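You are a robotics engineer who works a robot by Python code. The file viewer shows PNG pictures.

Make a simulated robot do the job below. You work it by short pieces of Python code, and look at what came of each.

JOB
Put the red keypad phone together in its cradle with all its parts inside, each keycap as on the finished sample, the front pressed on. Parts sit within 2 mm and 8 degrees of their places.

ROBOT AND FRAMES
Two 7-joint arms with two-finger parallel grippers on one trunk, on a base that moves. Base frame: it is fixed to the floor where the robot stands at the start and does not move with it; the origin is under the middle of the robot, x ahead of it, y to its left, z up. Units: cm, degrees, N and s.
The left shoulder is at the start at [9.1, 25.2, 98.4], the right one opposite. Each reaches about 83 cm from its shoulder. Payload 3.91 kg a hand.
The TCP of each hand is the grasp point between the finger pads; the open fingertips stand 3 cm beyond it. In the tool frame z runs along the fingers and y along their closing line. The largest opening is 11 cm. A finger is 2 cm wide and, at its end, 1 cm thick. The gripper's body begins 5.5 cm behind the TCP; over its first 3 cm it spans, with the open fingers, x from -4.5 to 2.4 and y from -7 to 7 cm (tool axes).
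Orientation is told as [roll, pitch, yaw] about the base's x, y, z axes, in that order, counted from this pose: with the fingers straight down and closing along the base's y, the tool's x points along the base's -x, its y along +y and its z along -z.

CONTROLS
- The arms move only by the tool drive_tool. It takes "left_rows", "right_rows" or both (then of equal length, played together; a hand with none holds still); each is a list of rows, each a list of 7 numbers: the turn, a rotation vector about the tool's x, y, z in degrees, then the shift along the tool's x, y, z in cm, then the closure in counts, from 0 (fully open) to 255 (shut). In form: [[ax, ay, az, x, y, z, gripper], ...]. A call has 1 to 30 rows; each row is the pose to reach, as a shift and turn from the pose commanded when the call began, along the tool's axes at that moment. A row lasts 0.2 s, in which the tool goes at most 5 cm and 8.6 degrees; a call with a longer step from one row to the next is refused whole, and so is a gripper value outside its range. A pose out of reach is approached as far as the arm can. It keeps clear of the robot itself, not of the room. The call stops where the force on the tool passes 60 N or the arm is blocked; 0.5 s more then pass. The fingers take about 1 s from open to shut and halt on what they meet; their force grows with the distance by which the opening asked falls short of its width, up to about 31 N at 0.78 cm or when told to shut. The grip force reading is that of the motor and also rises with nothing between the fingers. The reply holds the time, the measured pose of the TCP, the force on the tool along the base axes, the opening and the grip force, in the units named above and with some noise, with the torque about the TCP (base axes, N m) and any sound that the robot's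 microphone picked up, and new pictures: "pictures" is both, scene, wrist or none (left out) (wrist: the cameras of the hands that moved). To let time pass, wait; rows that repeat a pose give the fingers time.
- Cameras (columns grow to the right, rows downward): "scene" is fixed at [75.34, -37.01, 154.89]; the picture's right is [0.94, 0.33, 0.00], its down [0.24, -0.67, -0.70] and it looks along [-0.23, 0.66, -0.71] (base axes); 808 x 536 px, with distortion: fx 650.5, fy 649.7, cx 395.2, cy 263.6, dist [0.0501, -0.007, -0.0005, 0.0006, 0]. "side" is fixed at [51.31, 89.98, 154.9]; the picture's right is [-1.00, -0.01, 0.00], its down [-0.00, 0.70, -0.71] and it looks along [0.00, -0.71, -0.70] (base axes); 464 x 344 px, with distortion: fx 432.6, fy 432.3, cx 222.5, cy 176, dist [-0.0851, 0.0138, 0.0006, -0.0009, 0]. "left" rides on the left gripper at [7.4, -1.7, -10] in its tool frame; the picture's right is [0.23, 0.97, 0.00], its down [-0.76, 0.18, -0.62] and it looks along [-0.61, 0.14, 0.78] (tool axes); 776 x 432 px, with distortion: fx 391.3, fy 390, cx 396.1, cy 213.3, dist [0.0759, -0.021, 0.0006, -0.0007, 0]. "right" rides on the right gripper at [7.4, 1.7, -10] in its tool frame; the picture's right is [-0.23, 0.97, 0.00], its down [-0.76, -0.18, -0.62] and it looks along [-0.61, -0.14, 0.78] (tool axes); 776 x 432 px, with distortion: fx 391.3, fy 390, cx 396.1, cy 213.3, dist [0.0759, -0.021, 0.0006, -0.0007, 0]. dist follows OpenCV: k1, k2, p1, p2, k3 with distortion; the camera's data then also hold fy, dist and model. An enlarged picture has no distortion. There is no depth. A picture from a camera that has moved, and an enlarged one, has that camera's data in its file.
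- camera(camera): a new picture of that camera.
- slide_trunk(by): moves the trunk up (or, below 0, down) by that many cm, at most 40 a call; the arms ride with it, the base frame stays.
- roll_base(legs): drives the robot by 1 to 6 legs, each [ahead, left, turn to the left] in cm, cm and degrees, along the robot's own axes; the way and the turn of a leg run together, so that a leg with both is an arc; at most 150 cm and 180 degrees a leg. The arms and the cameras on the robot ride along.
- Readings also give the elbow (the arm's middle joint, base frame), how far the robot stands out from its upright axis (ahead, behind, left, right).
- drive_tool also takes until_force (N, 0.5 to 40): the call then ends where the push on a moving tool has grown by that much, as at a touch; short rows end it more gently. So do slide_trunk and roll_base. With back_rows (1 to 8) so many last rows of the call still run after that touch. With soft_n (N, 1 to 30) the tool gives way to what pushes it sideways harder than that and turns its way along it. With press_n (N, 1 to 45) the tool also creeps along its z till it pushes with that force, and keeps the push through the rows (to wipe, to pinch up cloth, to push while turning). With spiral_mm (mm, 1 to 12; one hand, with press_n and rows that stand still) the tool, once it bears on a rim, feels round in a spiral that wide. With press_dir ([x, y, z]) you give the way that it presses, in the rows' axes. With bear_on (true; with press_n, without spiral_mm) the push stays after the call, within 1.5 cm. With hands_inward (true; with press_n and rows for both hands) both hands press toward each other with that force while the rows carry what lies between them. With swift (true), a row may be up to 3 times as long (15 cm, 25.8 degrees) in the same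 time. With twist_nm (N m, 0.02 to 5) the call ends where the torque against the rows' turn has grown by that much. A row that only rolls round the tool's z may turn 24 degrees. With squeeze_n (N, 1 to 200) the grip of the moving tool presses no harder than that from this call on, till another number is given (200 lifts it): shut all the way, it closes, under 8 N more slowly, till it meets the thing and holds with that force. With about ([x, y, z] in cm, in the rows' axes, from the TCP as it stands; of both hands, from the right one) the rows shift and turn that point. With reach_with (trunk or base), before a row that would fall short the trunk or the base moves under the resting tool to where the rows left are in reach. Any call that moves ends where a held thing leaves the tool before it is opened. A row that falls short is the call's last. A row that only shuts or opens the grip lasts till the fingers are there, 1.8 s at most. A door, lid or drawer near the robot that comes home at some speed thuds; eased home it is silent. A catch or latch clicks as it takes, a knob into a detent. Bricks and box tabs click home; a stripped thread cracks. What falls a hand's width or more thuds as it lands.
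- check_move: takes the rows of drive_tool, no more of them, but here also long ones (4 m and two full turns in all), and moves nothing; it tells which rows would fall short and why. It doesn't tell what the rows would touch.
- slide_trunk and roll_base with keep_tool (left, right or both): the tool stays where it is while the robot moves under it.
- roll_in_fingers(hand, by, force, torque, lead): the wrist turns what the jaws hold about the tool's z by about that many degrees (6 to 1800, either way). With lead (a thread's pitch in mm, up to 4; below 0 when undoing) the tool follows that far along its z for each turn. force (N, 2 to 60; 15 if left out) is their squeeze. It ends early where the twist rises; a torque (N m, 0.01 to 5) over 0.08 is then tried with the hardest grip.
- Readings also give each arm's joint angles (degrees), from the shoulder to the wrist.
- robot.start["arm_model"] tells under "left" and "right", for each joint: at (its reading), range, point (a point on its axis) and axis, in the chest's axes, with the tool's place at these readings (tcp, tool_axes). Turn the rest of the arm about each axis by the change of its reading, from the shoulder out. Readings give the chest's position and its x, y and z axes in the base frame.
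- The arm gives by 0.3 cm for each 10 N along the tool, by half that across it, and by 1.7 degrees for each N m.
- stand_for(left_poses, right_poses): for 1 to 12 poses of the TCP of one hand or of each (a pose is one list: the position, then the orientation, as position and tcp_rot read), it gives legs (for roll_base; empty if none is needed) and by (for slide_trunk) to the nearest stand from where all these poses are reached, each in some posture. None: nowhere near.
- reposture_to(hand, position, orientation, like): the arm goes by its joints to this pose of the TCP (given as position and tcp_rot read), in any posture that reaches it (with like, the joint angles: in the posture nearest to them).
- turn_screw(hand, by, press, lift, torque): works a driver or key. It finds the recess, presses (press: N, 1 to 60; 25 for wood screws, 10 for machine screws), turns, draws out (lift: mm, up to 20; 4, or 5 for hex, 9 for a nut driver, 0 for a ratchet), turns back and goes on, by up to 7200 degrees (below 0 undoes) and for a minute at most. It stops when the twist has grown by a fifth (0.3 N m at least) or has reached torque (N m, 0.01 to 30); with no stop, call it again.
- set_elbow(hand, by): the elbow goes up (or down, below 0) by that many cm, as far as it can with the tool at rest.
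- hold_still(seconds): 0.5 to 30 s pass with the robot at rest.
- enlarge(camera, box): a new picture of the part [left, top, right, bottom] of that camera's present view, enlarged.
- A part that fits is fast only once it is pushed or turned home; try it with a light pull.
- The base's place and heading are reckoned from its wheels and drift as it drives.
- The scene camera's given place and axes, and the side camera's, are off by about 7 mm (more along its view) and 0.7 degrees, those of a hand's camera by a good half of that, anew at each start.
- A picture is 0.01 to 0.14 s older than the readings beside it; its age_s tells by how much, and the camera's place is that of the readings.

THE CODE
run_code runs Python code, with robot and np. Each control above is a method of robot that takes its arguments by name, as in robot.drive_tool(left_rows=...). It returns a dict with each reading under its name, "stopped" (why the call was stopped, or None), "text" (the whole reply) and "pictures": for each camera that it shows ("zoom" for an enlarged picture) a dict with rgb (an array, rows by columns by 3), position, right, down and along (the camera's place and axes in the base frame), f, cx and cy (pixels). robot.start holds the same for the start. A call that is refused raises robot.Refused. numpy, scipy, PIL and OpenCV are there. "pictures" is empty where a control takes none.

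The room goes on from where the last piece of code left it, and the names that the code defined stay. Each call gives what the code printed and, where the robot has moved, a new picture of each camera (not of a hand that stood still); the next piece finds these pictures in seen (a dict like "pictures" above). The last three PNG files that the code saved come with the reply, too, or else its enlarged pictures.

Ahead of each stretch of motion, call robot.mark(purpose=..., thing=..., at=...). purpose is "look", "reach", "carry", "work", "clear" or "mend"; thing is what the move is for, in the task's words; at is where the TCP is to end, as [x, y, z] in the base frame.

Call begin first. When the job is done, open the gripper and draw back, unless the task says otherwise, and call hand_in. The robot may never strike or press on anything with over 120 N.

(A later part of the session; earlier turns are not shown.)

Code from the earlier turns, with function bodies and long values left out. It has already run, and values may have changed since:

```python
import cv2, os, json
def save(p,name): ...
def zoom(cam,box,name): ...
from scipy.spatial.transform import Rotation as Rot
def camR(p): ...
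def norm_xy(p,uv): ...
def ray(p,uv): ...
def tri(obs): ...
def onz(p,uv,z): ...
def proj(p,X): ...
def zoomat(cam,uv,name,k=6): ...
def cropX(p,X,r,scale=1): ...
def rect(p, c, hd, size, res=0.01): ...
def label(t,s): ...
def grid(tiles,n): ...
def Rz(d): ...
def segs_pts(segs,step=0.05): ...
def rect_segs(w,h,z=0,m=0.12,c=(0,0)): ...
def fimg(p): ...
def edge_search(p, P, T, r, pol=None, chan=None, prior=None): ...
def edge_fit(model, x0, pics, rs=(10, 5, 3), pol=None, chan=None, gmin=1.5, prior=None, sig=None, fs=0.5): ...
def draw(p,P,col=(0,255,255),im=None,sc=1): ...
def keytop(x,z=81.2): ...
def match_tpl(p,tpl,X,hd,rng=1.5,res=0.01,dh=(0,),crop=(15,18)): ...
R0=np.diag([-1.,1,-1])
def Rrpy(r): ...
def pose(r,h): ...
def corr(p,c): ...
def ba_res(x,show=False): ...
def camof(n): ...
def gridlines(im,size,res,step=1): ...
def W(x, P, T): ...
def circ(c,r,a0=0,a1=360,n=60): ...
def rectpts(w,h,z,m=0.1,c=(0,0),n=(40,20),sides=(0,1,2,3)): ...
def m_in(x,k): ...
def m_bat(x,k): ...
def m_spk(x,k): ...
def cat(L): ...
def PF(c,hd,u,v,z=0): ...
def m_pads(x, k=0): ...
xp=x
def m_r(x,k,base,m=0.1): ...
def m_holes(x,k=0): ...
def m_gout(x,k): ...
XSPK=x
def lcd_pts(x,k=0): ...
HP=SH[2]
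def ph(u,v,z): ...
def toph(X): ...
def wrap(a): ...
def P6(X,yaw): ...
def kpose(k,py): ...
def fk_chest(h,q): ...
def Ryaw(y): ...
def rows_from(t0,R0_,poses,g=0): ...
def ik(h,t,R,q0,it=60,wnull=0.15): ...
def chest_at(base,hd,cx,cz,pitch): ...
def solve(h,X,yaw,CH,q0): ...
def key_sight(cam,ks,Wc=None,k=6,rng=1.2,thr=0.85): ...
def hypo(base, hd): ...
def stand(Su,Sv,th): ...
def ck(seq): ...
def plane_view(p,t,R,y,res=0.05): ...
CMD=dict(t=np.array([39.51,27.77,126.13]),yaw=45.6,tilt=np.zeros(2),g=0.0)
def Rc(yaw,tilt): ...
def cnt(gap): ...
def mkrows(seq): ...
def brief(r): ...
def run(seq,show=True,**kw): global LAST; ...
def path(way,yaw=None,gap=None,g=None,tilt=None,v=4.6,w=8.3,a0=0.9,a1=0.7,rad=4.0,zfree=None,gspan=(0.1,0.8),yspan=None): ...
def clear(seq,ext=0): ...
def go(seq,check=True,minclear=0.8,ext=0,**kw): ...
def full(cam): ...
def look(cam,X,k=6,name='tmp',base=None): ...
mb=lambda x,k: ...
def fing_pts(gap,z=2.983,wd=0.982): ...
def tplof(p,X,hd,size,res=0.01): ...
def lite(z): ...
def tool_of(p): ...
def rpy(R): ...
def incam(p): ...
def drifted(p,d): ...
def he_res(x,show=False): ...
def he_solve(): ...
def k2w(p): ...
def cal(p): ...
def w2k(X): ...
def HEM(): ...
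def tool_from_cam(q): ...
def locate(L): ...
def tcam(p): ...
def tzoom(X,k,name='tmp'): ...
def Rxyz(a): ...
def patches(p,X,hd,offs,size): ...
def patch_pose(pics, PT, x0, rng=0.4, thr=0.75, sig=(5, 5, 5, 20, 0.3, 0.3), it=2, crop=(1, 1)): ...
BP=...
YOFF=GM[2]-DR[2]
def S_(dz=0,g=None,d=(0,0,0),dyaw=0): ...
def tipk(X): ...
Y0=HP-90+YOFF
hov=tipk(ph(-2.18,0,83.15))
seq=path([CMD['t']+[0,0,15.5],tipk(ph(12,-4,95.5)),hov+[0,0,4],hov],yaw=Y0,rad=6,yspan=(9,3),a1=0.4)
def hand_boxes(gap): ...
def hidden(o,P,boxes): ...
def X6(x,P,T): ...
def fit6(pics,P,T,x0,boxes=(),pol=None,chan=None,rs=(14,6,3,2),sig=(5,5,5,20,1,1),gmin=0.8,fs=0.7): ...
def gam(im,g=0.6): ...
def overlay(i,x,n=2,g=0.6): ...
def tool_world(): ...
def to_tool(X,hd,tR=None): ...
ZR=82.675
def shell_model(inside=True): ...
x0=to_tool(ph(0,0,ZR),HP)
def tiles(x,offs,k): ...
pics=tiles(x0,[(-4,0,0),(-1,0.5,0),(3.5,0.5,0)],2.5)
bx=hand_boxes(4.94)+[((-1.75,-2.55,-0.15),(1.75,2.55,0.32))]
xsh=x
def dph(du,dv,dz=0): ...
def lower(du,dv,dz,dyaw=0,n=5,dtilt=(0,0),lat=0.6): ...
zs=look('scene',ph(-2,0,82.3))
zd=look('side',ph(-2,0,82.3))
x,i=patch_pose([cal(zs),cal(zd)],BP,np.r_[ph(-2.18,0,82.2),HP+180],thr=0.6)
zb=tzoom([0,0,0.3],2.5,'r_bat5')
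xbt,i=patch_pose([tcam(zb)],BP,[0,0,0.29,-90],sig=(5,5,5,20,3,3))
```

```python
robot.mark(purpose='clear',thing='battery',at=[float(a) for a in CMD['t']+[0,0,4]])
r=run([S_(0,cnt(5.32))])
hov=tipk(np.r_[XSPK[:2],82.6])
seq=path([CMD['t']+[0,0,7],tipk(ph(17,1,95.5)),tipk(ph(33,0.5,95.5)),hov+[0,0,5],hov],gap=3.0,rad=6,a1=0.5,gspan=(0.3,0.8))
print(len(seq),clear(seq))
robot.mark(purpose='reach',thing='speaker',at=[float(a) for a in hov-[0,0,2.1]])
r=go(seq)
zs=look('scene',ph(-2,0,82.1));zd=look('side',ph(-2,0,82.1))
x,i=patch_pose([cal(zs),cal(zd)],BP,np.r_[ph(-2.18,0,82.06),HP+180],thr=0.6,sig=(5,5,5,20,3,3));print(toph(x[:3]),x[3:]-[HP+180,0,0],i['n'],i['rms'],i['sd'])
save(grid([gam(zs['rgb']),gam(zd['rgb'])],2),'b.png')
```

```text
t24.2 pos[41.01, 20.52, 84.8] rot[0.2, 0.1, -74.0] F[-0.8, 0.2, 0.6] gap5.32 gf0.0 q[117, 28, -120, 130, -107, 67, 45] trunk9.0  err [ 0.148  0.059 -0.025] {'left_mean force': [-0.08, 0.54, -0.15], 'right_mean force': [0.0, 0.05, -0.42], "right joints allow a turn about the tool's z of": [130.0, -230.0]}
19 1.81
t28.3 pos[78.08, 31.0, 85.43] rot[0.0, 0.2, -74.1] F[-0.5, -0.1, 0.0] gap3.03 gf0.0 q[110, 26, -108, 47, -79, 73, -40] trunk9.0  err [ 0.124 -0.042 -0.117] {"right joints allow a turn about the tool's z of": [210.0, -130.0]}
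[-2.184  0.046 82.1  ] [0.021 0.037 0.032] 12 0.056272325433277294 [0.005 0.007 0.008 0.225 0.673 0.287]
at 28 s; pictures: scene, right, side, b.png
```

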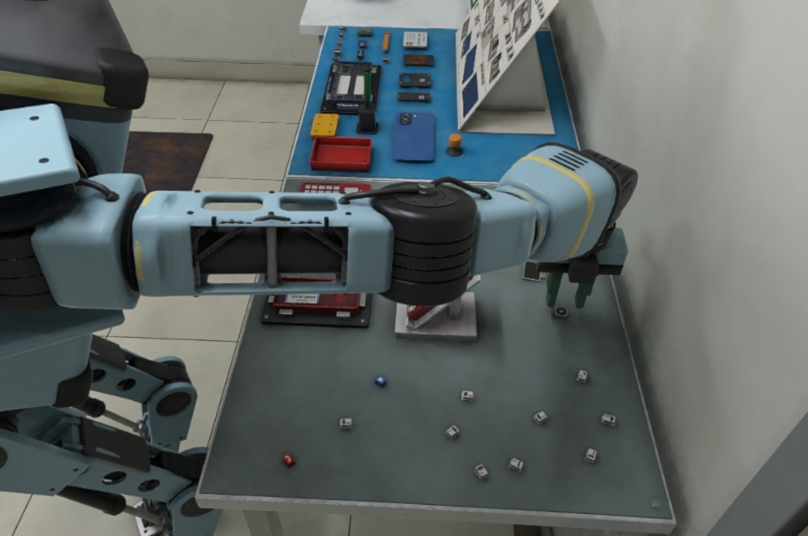

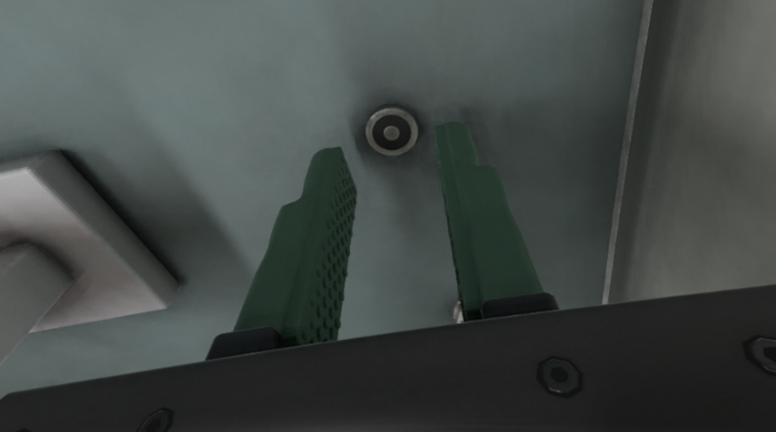

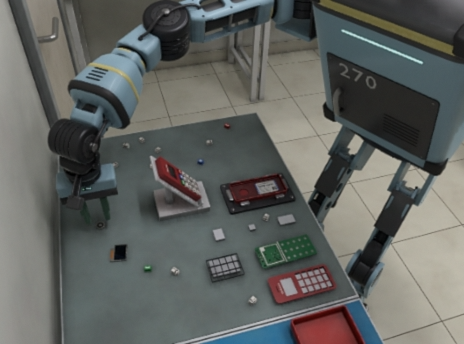

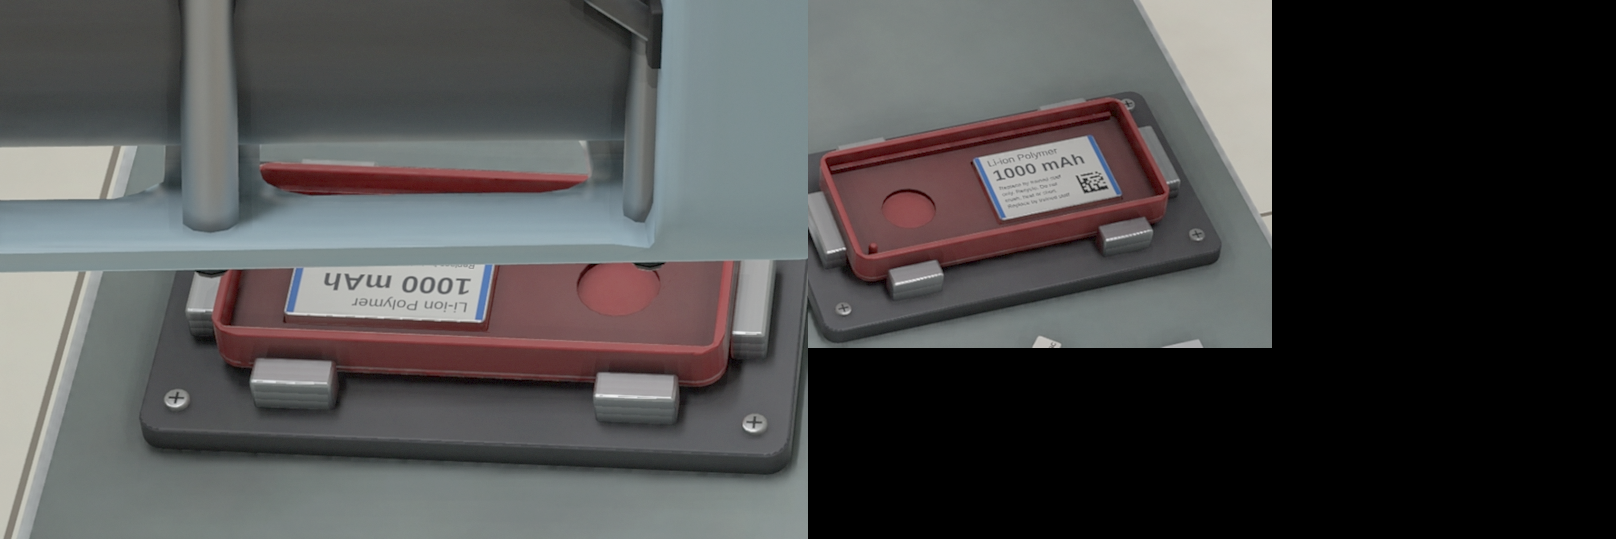

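```python
print(CMD, 'tips over mat by command',CMD['t'][2]-83.19)
x0=to_tool(XSPK[:3],HP);print(x0)
zp=tcam(tzoom(x0[:3],6,'r_spk1'))
P,T=circ((0,0,0),0.743,n=90)
x,i=fit6([zp],P,T,x0,pol=-1,rs=(30,10,4,2),sig=(5,5,5,0.01,0.01,0.01));print(x,i['med'],i['inl'])
for zf in (-(CMD['t'][2]-83.19)+0.43,):
    xx,ii=edge_fit(lambda x,k:circ((x[0],x[1],zf),x[2],n=90),[x[0],x[1],0.743],[zp],rs=(4,2),pol=-1);print(zf,xx,ii['med'])
t,R=tool_world();zs=look('scene',t+R@[0,0,3.5])
save(grid([overlay(i,x,1),draw(cal(zs),fing_pts(3.03+0.12,2.996)@R.T+t,im=gam(zs['rgb']))],2),'a.png');print(t,rpy(R))
```

```text
{'t': array([77.956, 31.042, 85.547]), 'yaw': -74.19442842049781, 'tilt': array([-0.055,  0.136]), 'g': np.float64(185.45454545454547)} tips over mat by command 2.3567550610813157
[-0.144 -0.071 -1.91  90.1   -0.312  0.083]
[-0.115 -0.057 -1.887 90.1   -0.312  0.084] 0.15814726107677657 1.0
-1.9267550610813158 [-0.096 -0.062  0.746] 0.1829063957949908
[77.975 31.148 85.599] [  0.083   0.312 -74.011]
at 28 s; pictures: a.png
```

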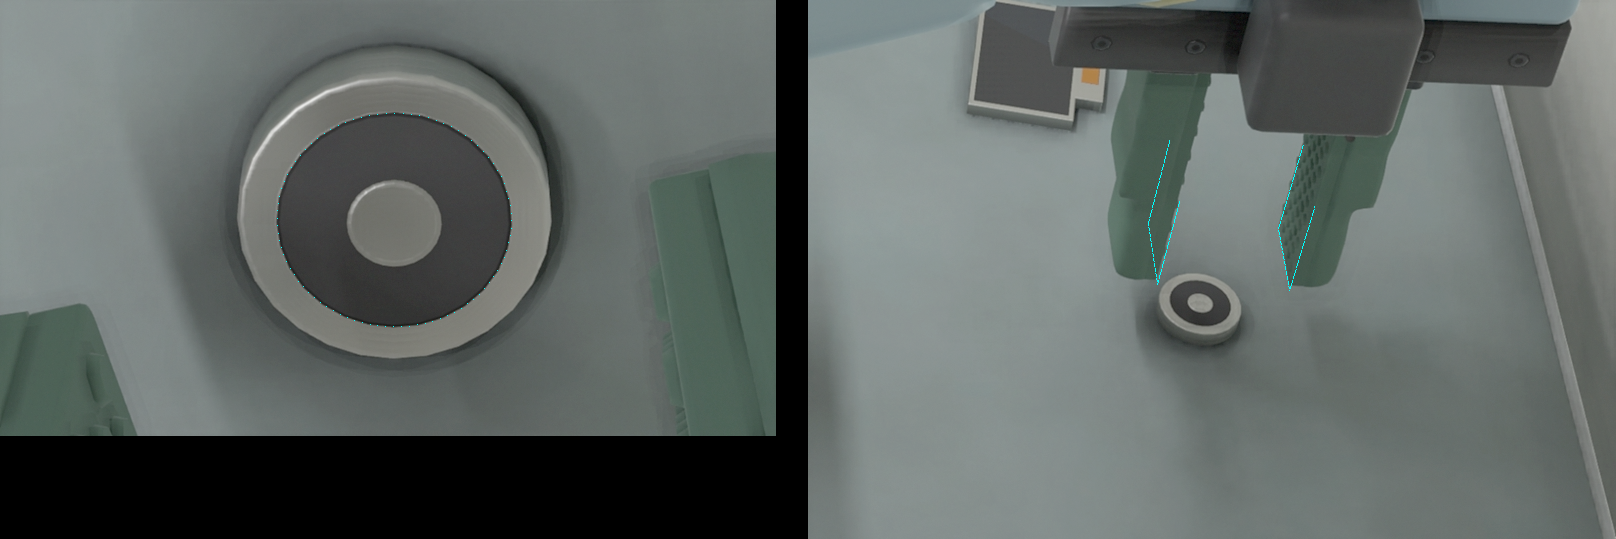

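```python
def dtool(x,y,z=0): return Rz(CMD['yaw'])@[x,y,z]
def descend(d,dyaw=0,n=5,tilt=None,gap=None,lat=0.6):
    seq=[];tl=CMD['tilt'] if tilt is None else np.array(tilt,float);g1=CMD['g'] if gap is None else cnt(gap)
    for i in range(1,n+1):
        a=i/n;fl=min(1,a/lat);fl=fl*(2-fl);fz=a*a*(3-2*a)
        seq.append((CMD['t']+np.array(d)*[fl,fl,fz],CMD['yaw']+dyaw*fl,CMD['tilt']+(tl-CMD['tilt'])*fl,CMD['g']+(g1-CMD['g'])*a))
    return seq
def shut(seq): return seq+[seq[-1],seq[-1][:3]+(255,)]
seq=descend(dtool(-0.1,-0.06,-1.90-0.27),tilt=(0.02,-0.05),gap=2.6,n=6)
robot.mark(purpose='reach',thing='speaker',at=[float(a) for a in seq[-1][0]])
r=run(shut(seq),squeeze_n=10)
zp=tcam(tzoom([0,0,0.27],6,'r_spk2'))
x,i=fit6([zp],P,T,[0,0,0.27,0,0,0],pol=-1,rs=(20,10,4,2),sig=(5,5,5,0.01,0.01,0.01));print(x,i['med'],i['inl']);xsp=x
save(overlay(i,x,1),'a.png')
```

```text
t30.8 pos[77.9, 31.12, 83.31] rot[-0.1, 0.2, -74.1] F[-0.1, 0.1, -0.7] gap1.92 gf7.8 q[107, 25, -108, 45, -79, 71, -41] trunk9.0  err [ 0.029 -0.002 -0.067] {'left_mean force': [-0.02, 0.05, -0.07], 'right_mean force': [0.08, 0.05, -0.03], "right joints allow a turn about the tool's z of": [220.0, -130.0]}
[ 0.008  0.001  0.388 -0.    -0.005 -0.001] 0.6158687983928504 0.8645833333333334
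at 31 s; pictures: scene, right, side, a.png
```

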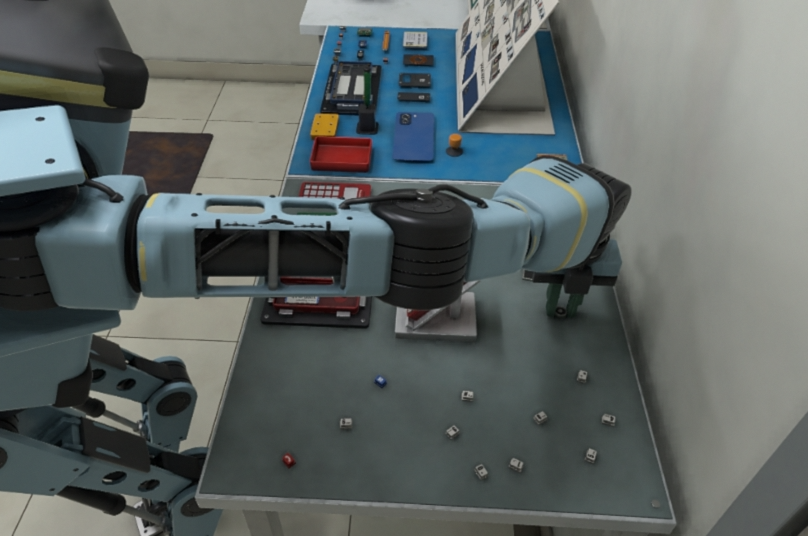

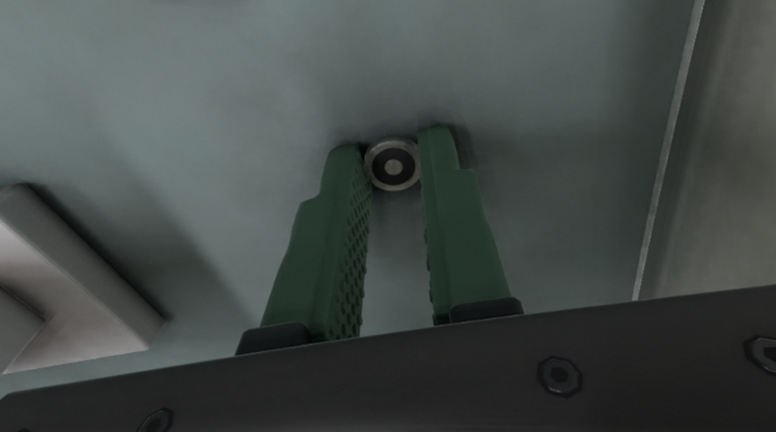

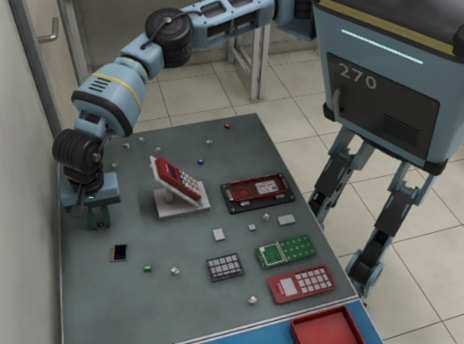

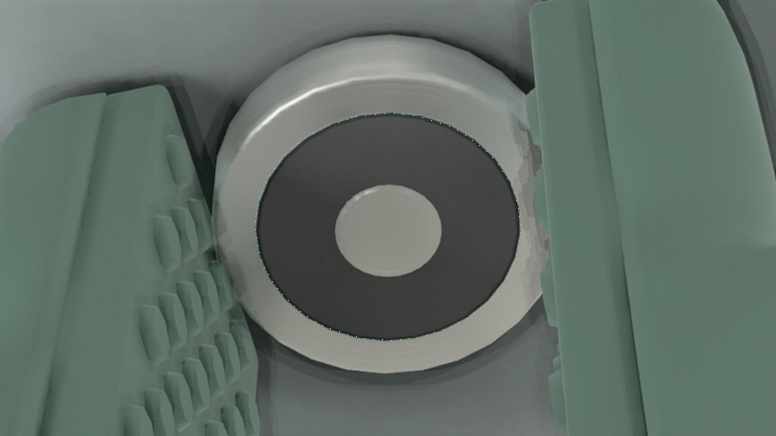

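```python
x,i=fit6([zp],P,T,[0,0,0.27,0,0,0],pol=-1,rs=(20,10,4,2),sig=(5,5,5,0.01,10,10));print(x,i['med'],i['inl']);xsp=x
zs=look('scene',XSPK[:3]);zd=look('side',XSPK[:3])
c=lambda z,X,r,s_:gam(cropX(cal(z),X,r,s_))
save(grid([c(zs,XSPK[:3],100,3),c(zd,XSPK[:3],75,4)],2),'a.png')
x,i=fit6([cal(zs),cal(zd)],P,T,np.r_[XSPK[:3],0,0,0],pol=-1,rs=(4,3,2),sig=(5,5,5,0.01,10,10));print(x-np.r_[XSPK[:3],0,0,0],i['med'],i['inl'])
```

```text
[ 0.03  -0.003  0.351  0.    -1.491 -0.354] 0.16159086316415106 1.0
[-0.136 -0.021  0.055 -0.    -0.583  1.827] 0.1097956573272244 0.9516129032258065
at 31 s; pictures: a.png
```

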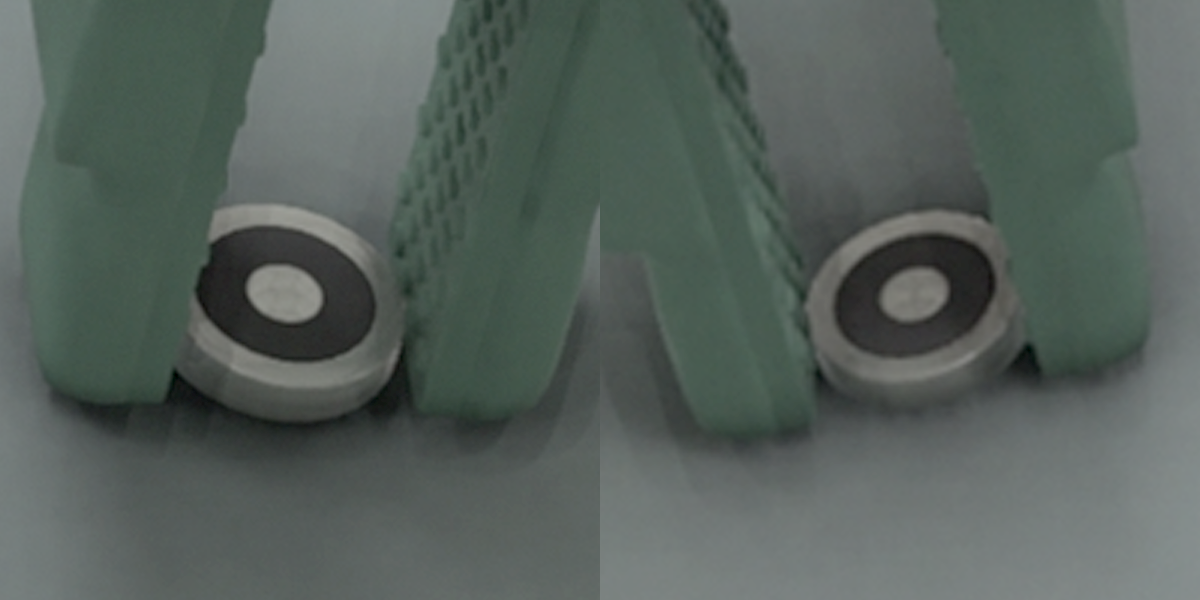

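```python
hov=tipk(ph(3.394-0.12,0.03,82.45))
seq=path([CMD['t']+[0,0,8],tipk(ph(31,0.5,95.2)),tipk(ph(17,0.5,95.2)),hov+[0,0,6],hov],rad=6,a1=0.35)
print(len(seq),clear(seq))
robot.mark(purpose='carry',thing='speaker',at=[float(a) for a in hov-[0,0,0.6]])
r=go(seq)
def shell_in_tool(gap,held,offs,k=2.5,model=None):
    x0=to_tool(ph(0,0,ZR),HP);pics=tiles(x0,offs,k)
    x,i=fit6(pics,*(model or shell_model()),x0,hand_boxes(gap)+held,rs=(10,4,2.5,2));print('shell',x,i['n'],i['med'],i['inl'],'kin',x0);return x,i
def inph(xs,X): return Rxyz([xs[4],xs[5],xs[3]]).T@(np.asarray(X,float)[:3]-xs[:3])+[0,0,ZR]
md=cat([shell_model(False),circ((3.394,-0.005,81.84-ZR),1.024,n=80)])
xs,i=shell_in_tool(1.92,[((-1,-1,-0.1),(1,1,0.38))],[(-3,0,0),(3.5,0.5,0)],2.2,md)
zp=tcam(tzoom([0,0,0],5,'r_spk3'))
x,i2=fit6([zp],P,T,xsp,pol=-1,rs=(10,4,2),sig=(5,5,5,0.01,10,10));print(x,i2['med'],i2['inl']);xsp=x
print('speaker in phone',inph(xs,x),'tips',inph(xs,[0,0,0]))
zs=look('scene',ph(3.4,0,82.5));zd=look('side',ph(3.4,0,82.5))
x,i3=fit6([cal(zs),cal(zd)],P,T,np.r_[ph(*inph(xs,xsp)),0,0,0],pol=-1,rs=(4,3,2),sig=(5,5,5,0.01,10,10));print(toph(x[:3]),x[3:],i3['med'],i3['inl'])
save(overlay(i,xs),'a.png');save(grid([gam(zp['rgb']),overlay(i3,x)],1),'b.png')
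```

```text
20 1.72
t35.2 pos[46.33, 22.01, 85.34] rot[-0.1, 0.2, -74.1] F[-0.1, 0.1, -0.1] gap1.92 gf8.3 q[120, 34, -119, 125, -102, 66, 32] trunk9.0  err [ 0.05   0.002 -0.072] {"right joints allow a turn about the tool's z of": [140.0, -200.0]}
shell [-0.048 -3.387  0.296 90.322 -0.189 -0.267] 375 0.41219250912794003 0.7413333333333333 kin [-0.031 -3.261  0.384 90.214 -0.178 -0.199]
[ 0.029 -0.004  0.348  0.    -1.513 -0.275] 0.1448369361610506 1.0
speaker in phone [ 3.383 -0.095 82.711] tips [ 3.385 -0.066 82.363]
[ 3.368 -0.11  82.703] [ 0.    -0.208  1.252] 0.23918011531503916 0.6736111111111112
at 35 s; pictures: scene, right, side, a.png, b.png
```

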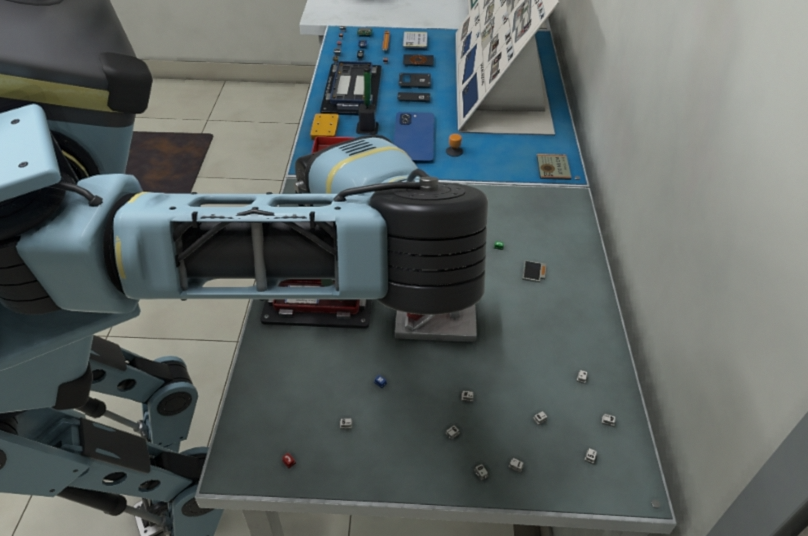

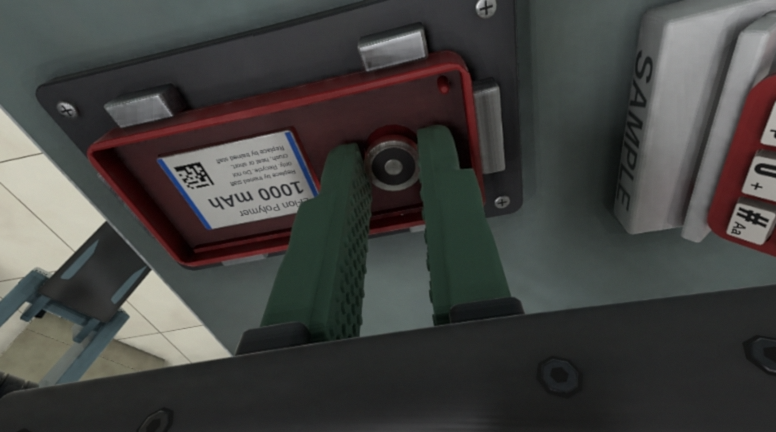

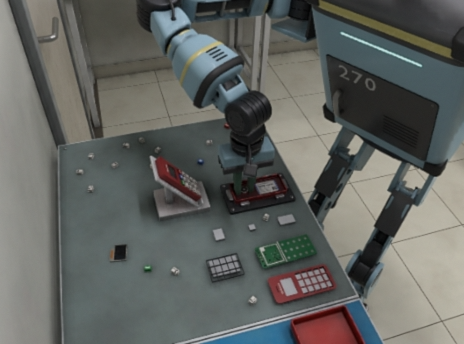

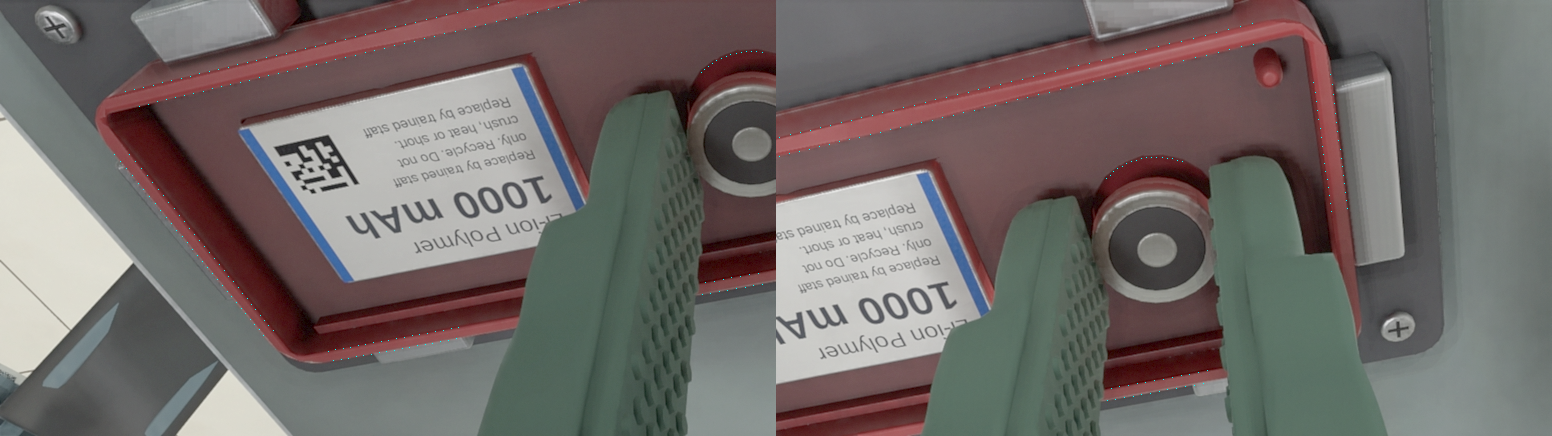

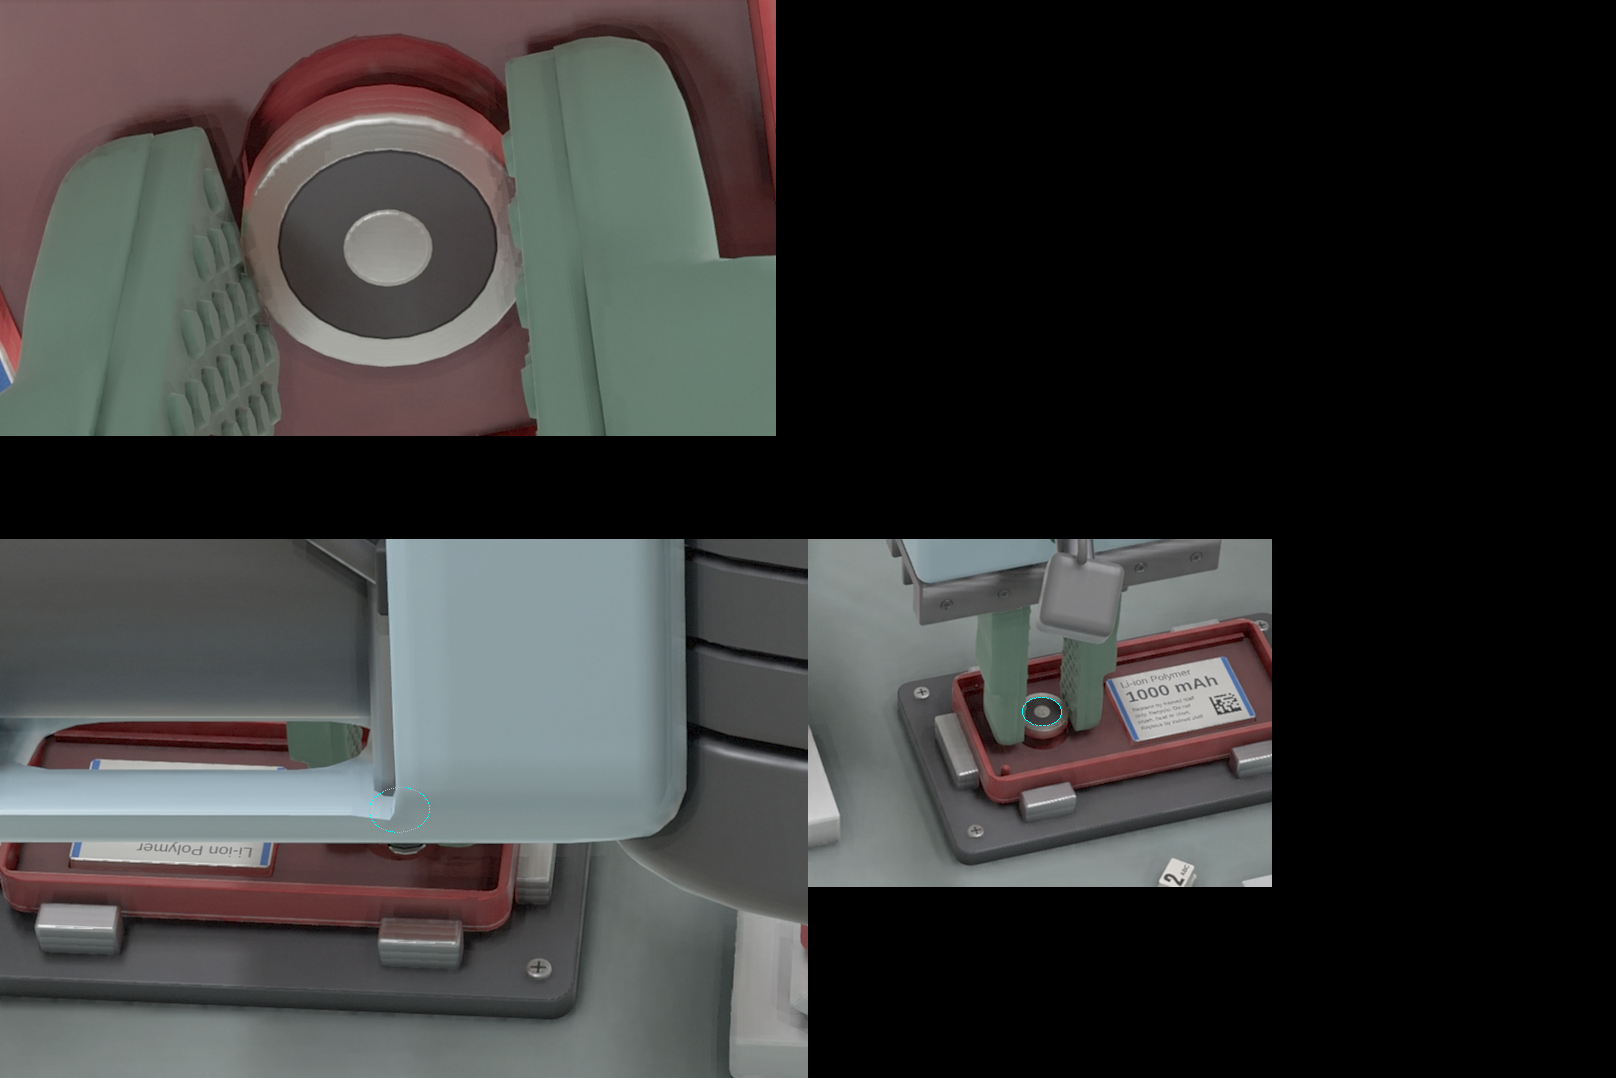

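```python
robot.mark(purpose='carry',thing='speaker',at=[float(a) for a in CMD['t']+dph(0.02,0.09,-0.5)])
r=run(lower(0.02,0.09,-0.5,0,n=5,lat=0.4))
xs,i=shell_in_tool(1.92,[((-1,-1,-0.1),(1,1,0.38))],[(-3,0,0),(3.5,0.5,0)],2.2,md)
zp=tcam(tzoom([0,0,0],5,'r_spk3'))
x,i2=fit6([zp],P,T,xsp,pol=-1,rs=(10,4,2),sig=(5,5,5,0.01,10,10));print(x,i2['med'],i2['inl']);xsp=x
print('speaker in phone',inph(xs,x),'tips',inph(xs,[0,0,0]))
save(gam(zp['rgb']),'b.png')
```

```text
t36.3 pos[46.22, 22.17, 84.94] rot[0.0, 0.2, -74.1] F[0.9, 0.4, 0.0] gap1.92 gf8.3 q[119, 34, -119, 124, -102, 66, 32] trunk9.0  err [-0.054  0.07   0.028] {"right joints allow a turn about the tool's z of": [140.0, -200.0]}
shell [ 0.032 -3.183  1.021 90.946 -1.268 -1.242] 322 0.6244508458583646 0.577639751552795 kin [ 0.184 -3.257  0.797 90.175 -0.324 -0.056]
[ 0.029 -0.004  0.347 -0.    -1.513 -0.279] 0.14608729834191175 1.0
speaker in phone [ 3.163 -0.033 81.931] tips [ 3.16   0.004 81.585]
at 36 s; pictures: scene, right, side, b.png
```

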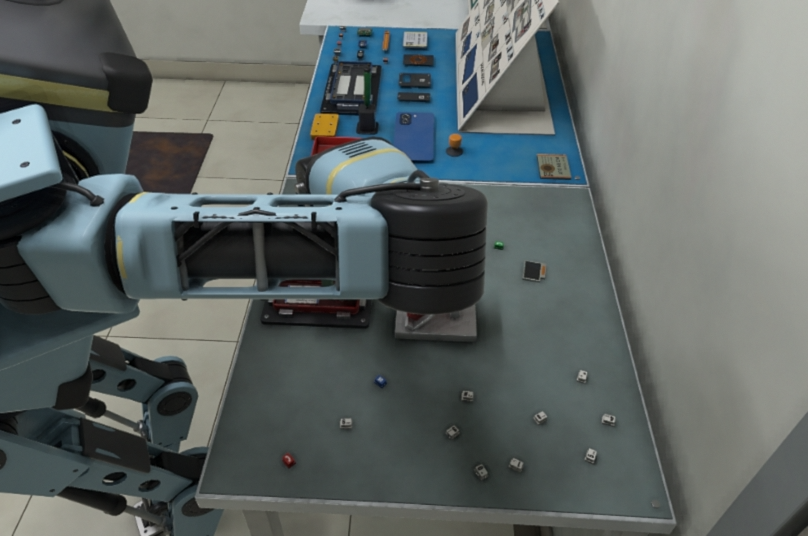

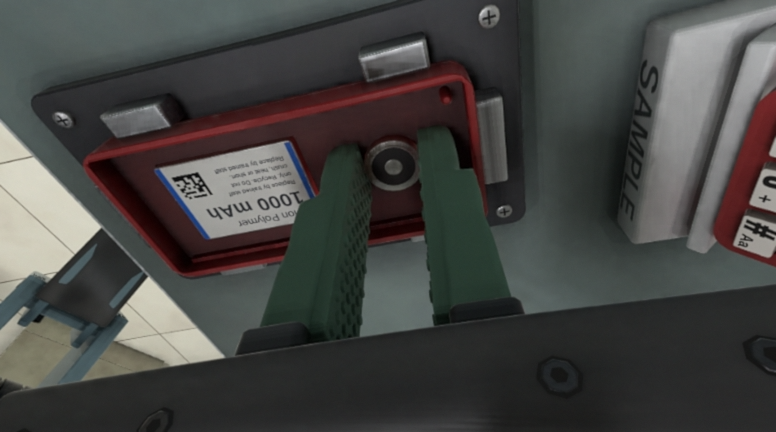

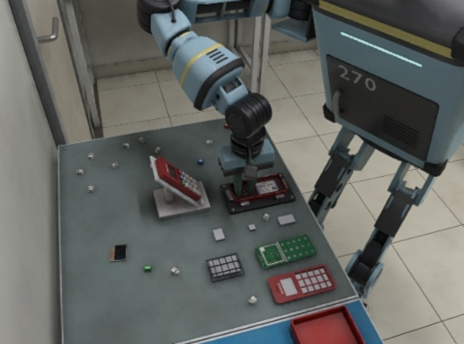

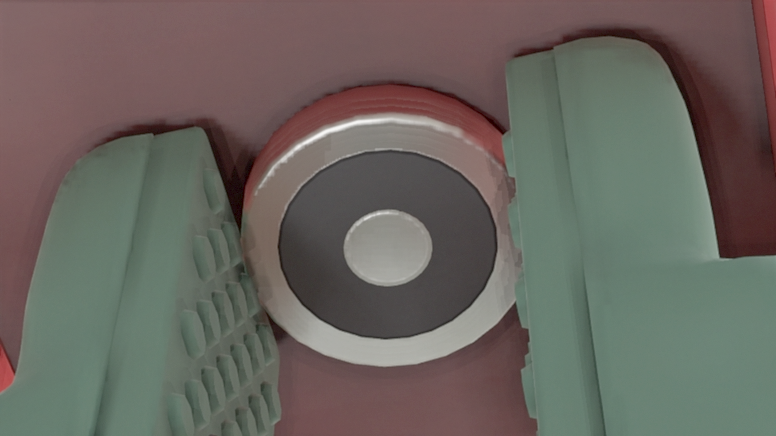

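```python
def coarse(pics,P,T,x0,boxes=(),rng=(0.3,0.3,0.3),step=0.04,cap=3.0,pol=None,chan=None,sgm=1.5):
    Q,TT=X6(np.array(x0,float),P,T)
    G=np.array(np.meshgrid(*[np.arange(-r_,r_+1e-6,step) if r_>0 else [0.] for r_ in rng],indexing='ij')).reshape(3,-1).T;sc=np.zeros(len(G))
    for p in pics:
        u=proj(p,Q);H,Wd=p['rgb'].shape[:2]
        v=~hidden(np.asarray(p['position']),Q,boxes)&(u[:,0]>15)&(u[:,0]<Wd-15)&(u[:,1]>15)&(u[:,1]<H-15)
        if v.sum()<3:continue
        q=Q[v];u=u[v];t=proj(p,q+TT[v]*0.01)-u;t/=np.linalg.norm(t,axis=1)[:,None];n=np.c_[t[:,1],-t[:,0]]
        J=np.stack([((proj(p,q+e*0.01)-u)/0.01*n).sum(1) for e in np.eye(3)],1)
        D=G@J.T;R_=int(np.abs(D).max())+3;s_=np.arange(-R_,R_+1.)
        Qs=(u[:,None,:]+s_[None,:,None]*n[:,None,:]).astype(np.float32)
        V=cv2.remap(cv2.GaussianBlur(fimg(p),(0,0),sgm),Qs[...,0],Qs[...,1],cv2.INTER_LINEAR,borderMode=cv2.BORDER_REPLICATE)
        Gd=np.gradient(V,axis=1)
        if pol is None:g=np.linalg.norm(Gd,axis=2)
        else:g=np.maximum(0,(Gd@np.asarray(chan if chan is not None else [.58]*3,float))*np.reshape(pol[v] if isinstance(pol,np.ndarray) else pol,(-1,1)))
        g=np.tanh(g/cap)
        sc+=g[np.arange(len(q))[None,:],np.round(D+R_).astype(int)].sum(1)
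    x=np.array(x0,float);x[:3]+=G[sc.argmax()];return x
def shell_in_tool(gap,held,offs,k=2.5,model=None):
    x0=to_tool(ph(0,0,ZR),HP);pics=tiles(x0,offs,k);md=model or shell_model();bx=hand_boxes(gap)+held
    x1=coarse(pics,*md,x0,bx,rng=(0.32,0.32,0.24))
    x,i=fit6(pics,*md,x1,bx,rs=(4,3,2),sig=(1,1,1,1,0.2,0.2));print('shell',x,i['n'],round(i['med'],2),round(i['inl'],2),'kin',x0);return x,i
xs,i=shell_in_tool(1.92,[((-1,-1,-0.1),(1,1,0.38))],[(-3,0,0),(3.5,0.5,0)],2.2,md)
print('speaker in phone',inph(xs,xsp),'tips',inph(xs,[0,0,0]))
save(overlay(i,xs),'a.png')
```

```text
shell [ 0.124 -3.388  0.699 90.263 -0.263 -0.159] 336 0.33 0.8 kin [ 0.184 -3.257  0.797 90.175 -0.324 -0.056]
speaker in phone [ 3.384  0.081 82.314] tips [ 3.387  0.112 81.968]
at 36 s; pictures: a.png
```

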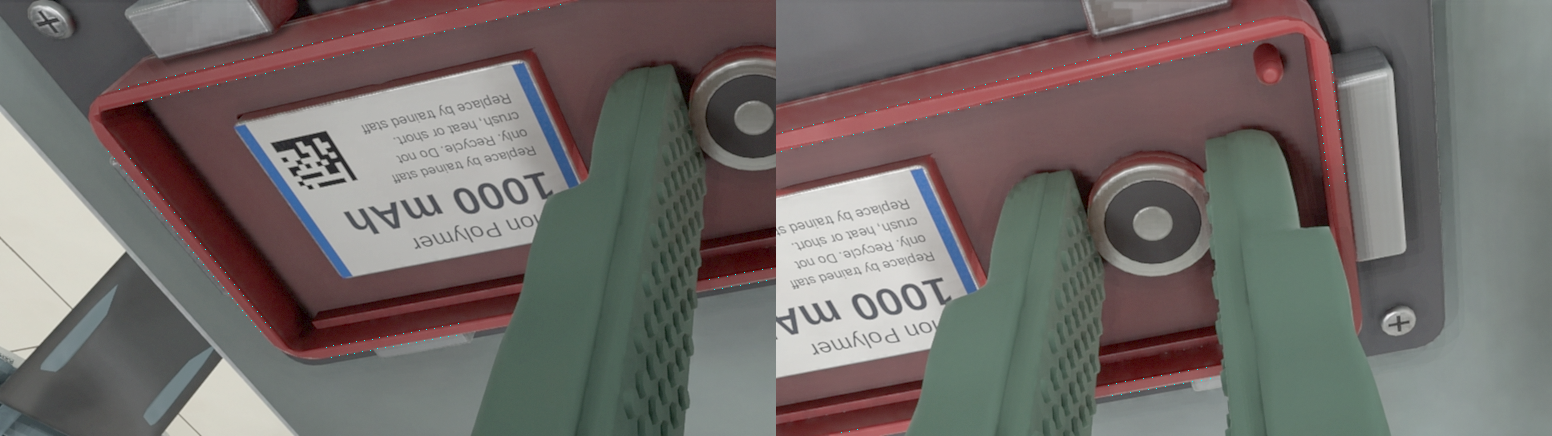

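```python
zd=look('side',ph(3.4,0,82.5));zs=look('scene',ph(3.4,0,82.5))
x,i3=fit6([cal(zd)],P,T,np.r_[ph(*inph(xs,xsp)),0,-0.3,1.3],pol=-1,rs=(4,3,2),sig=(5,5,0.001,0.01,.01,.01));print(toph(x[:3]),x[3:],i3['med'],i3['inl'])
robot.mark(purpose='carry',thing='speaker',at=[float(a) for a in CMD['t']+dph(0.02,-0.08,-0.1)])
r=run(lower(0.02,-0.08,-0.10,0,n=3,lat=0.34))
xs,i=shell_in_tool(1.92,[((-1,-1,-0.1),(1,1,0.38))],[(-3,0,0),(3.5,0.5,0)],2.2,md)
zp=tcam(tzoom([0,0,0],5,'r_spk3'))
x,i2=fit6([zp],P,T,xsp,pol=-1,rs=(10,4,2),sig=(5,5,5,0.01,10,10));print(x,i2['med'],i2['inl']);xsp=x
print('speaker in phone',inph(xs,x),'tips',inph(xs,[0,0,0]))
save(gam(zp['rgb']),'b.png')
```

```text
[ 3.372  0.09  82.314] [-0.  -0.3  1.3] 0.11837603044453235 0.8541666666666666
t37.0 pos[46.33, 21.98, 84.78] rot[0.0, 0.1, -74.0] F[-2.9, 0.6, 2.2] gap1.92 gf8.5 q[119, 34, -120, 124, -103, 65, 32] trunk9.0  err [ 0.014 -0.048 -0.032] {"right joints allow a turn about the tool's z of": [140.0, -200.0]}
shell [ 0.02  -3.444  0.819 90.179 -0.173 -0.168] 340 0.39 0.76 kin [ 0.058 -3.345  0.833 90.081 -0.321 -0.082]
[ 0.029 -0.004  0.348  0.    -1.389 -0.281] 0.14734157129265135 1.0
speaker in phone [ 3.438 -0.018 82.195] tips [ 3.442  0.012 81.846]
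at 37 s; pictures: scene, side, b.png
```

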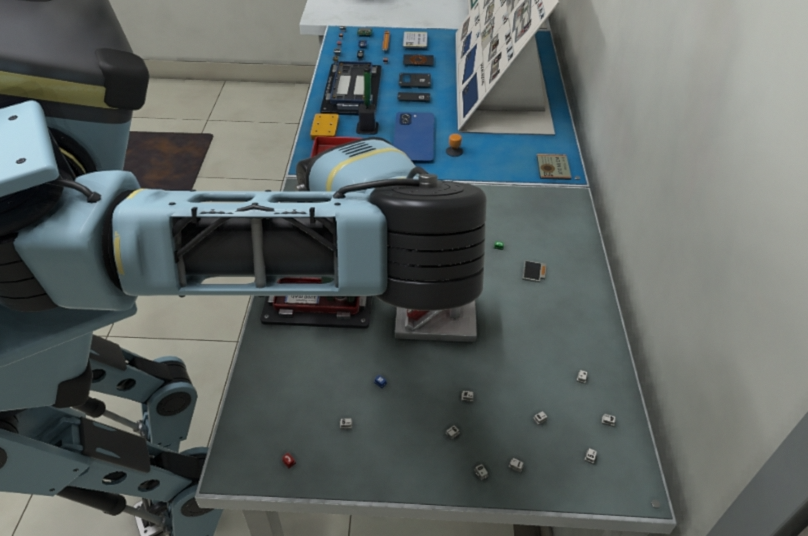

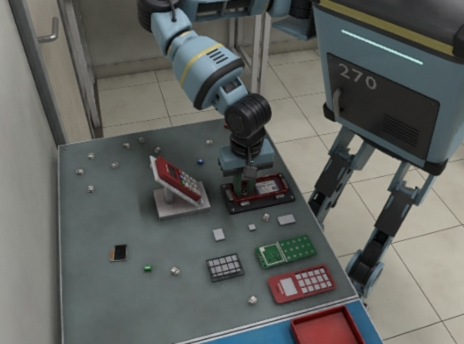

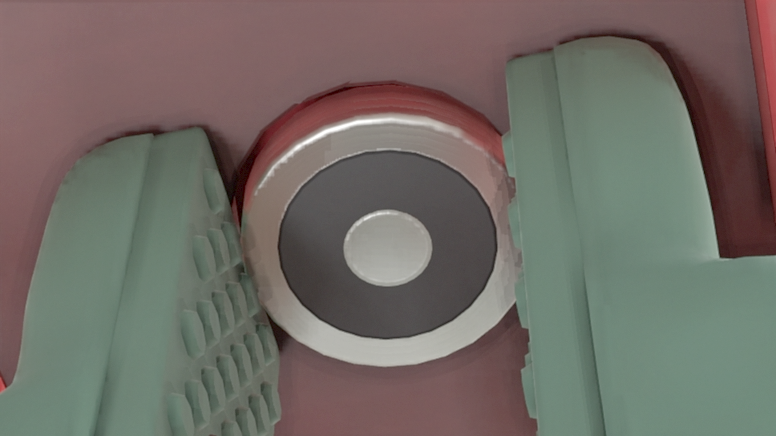

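```python
robot.mark(purpose='clear',thing='speaker',at=[float(a) for a in CMD['t']+[0,0,3]])
r=run([S_(0,cnt(2.4))])
HB=xp[2];BC=PF(xp,HB,2.52,0,81.077);GU=2.35
hov=tipk(PF(BC,HB,GU,0,82.3))
seq=path([CMD['t']+[0,0,4.5],hov+[0,0,4],hov],yaw=HB-180+YOFF,gap=5.3,rad=3,a1=0.3,gspan=(0.3,0.8),yspan=(2,2))
seq+=[seq[-1]]*2
print(len(seq),clear(seq))
robot.mark(purpose='reach',thing='circuit board',at=[float(a) for a in hov-[0,0,1.2]])
r=go(seq)
zs=look('scene',ph(3.4,0,82.1));zd=look('side',ph(3.4,0,82.1))
x,i3=fit6([cal(zs),cal(zd)],P,T,np.r_[ph(3.4,0,82.11),0,0,0],pol=-1,rs=(4,3,2),sig=(5,5,5,0.01,10,10));print('speaker',toph(x[:3]),x[3:],i3['med'],i3['inl'])
save(overlay(i3,x),'b.png')
# board model, origin at board centre on its top face
def board_model(pads=True):
    L=[rectpts(3.817,4.511,0.174,0.2,c=(3.138,0),n=(30,30))];pol=[1]
    L.append(rectpts(3.446,4.139,0.172,0.9,c=(3.136,0),n=(16,20)));pol.append(-1)
    L.append(rectpts(0.187,5.217,0.184,0.2,c=(0.95,0),n=(2,30),sides=(1,3)));pol.append(1)
    if pads:
        for a in range(-2,3):
            for b in(-1,0,1):L.append(circ((a*1.313-2.52,b*1.71,0.014),0.293,n=14));pol.append(1)
    return cat(L)+(np.concatenate([np.full(len(l[0]),p_) for l,p_ in zip(L,pol)]),)
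def board_in_tool(x0,gap,offs,k=2.5,extra=(),rng=(0.32,0.32,0.24)):
    Pb,Tb,pl=board_model();pics=tiles(x0,offs,k);bx=hand_boxes(gap)+list(extra)
    x1=coarse(pics,Pb,Tb,x0,bx,rng=rng,pol=pl,chan=[1,0,0])
    x,i=fit6(pics,Pb,Tb,x1,bx,pol=pl,chan=[1,0,0],rs=(4,3,2),sig=(1,1,1,1,1,1));print('board',x,i['n'],round(i['med'],2),round(i['inl'],2),'start',x0);return x,i
xb,i=board_in_tool(to_tool(BC,HB),5.3,[(3,0,0),(-2,0,0)])
save(overlay(i,xb),'a.png')
```

```text
t37.6 pos[46.34, 21.98, 84.77] rot[-0.1, 0.1, -74.0] F[-3.5, -0.6, 2.5] gap2.35 gf0.0 q[119, 34, -120, 124, -102, 65, 32] trunk9.0  err [ 0.024 -0.048 -0.042] {'left_mean force': [0.17, 0.02, -0.01], 'right_mean force': [-2.0, 0.33, 2.78], "right joints allow a turn about the tool's z of": [140.0, -200.0]}
19 5.66
t41.5 pos[40.49, 38.56, 85.23] rot[0.0, -0.2, -162.1] F[-0.5, 0.1, -0.1] gap5.30 gf0.2 q[114, 7, -110, 92, -91, 70, 113] trunk9.0  err [ 0.112  0.083 -0.039] {'left_mean force': [-0.23, -0.37, -0.08], 'right_mean force': [0.46, 0.02, -0.22], "right joints allow a turn about the tool's z of": [60.0, -280.0]}
speaker [ 3.43  -0.002 82.074] [-0.     0.142 -0.045] 0.038525622031715195 1.0
board [   2.555   -0.077   -1.251 -179.657   -0.111   -0.123] 657 0.39 0.93 start [   2.41     0.002   -1.294 -179.671   -0.018   -0.033]
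at 42 s; pictures: scene, right, side, b.png, a.png
```

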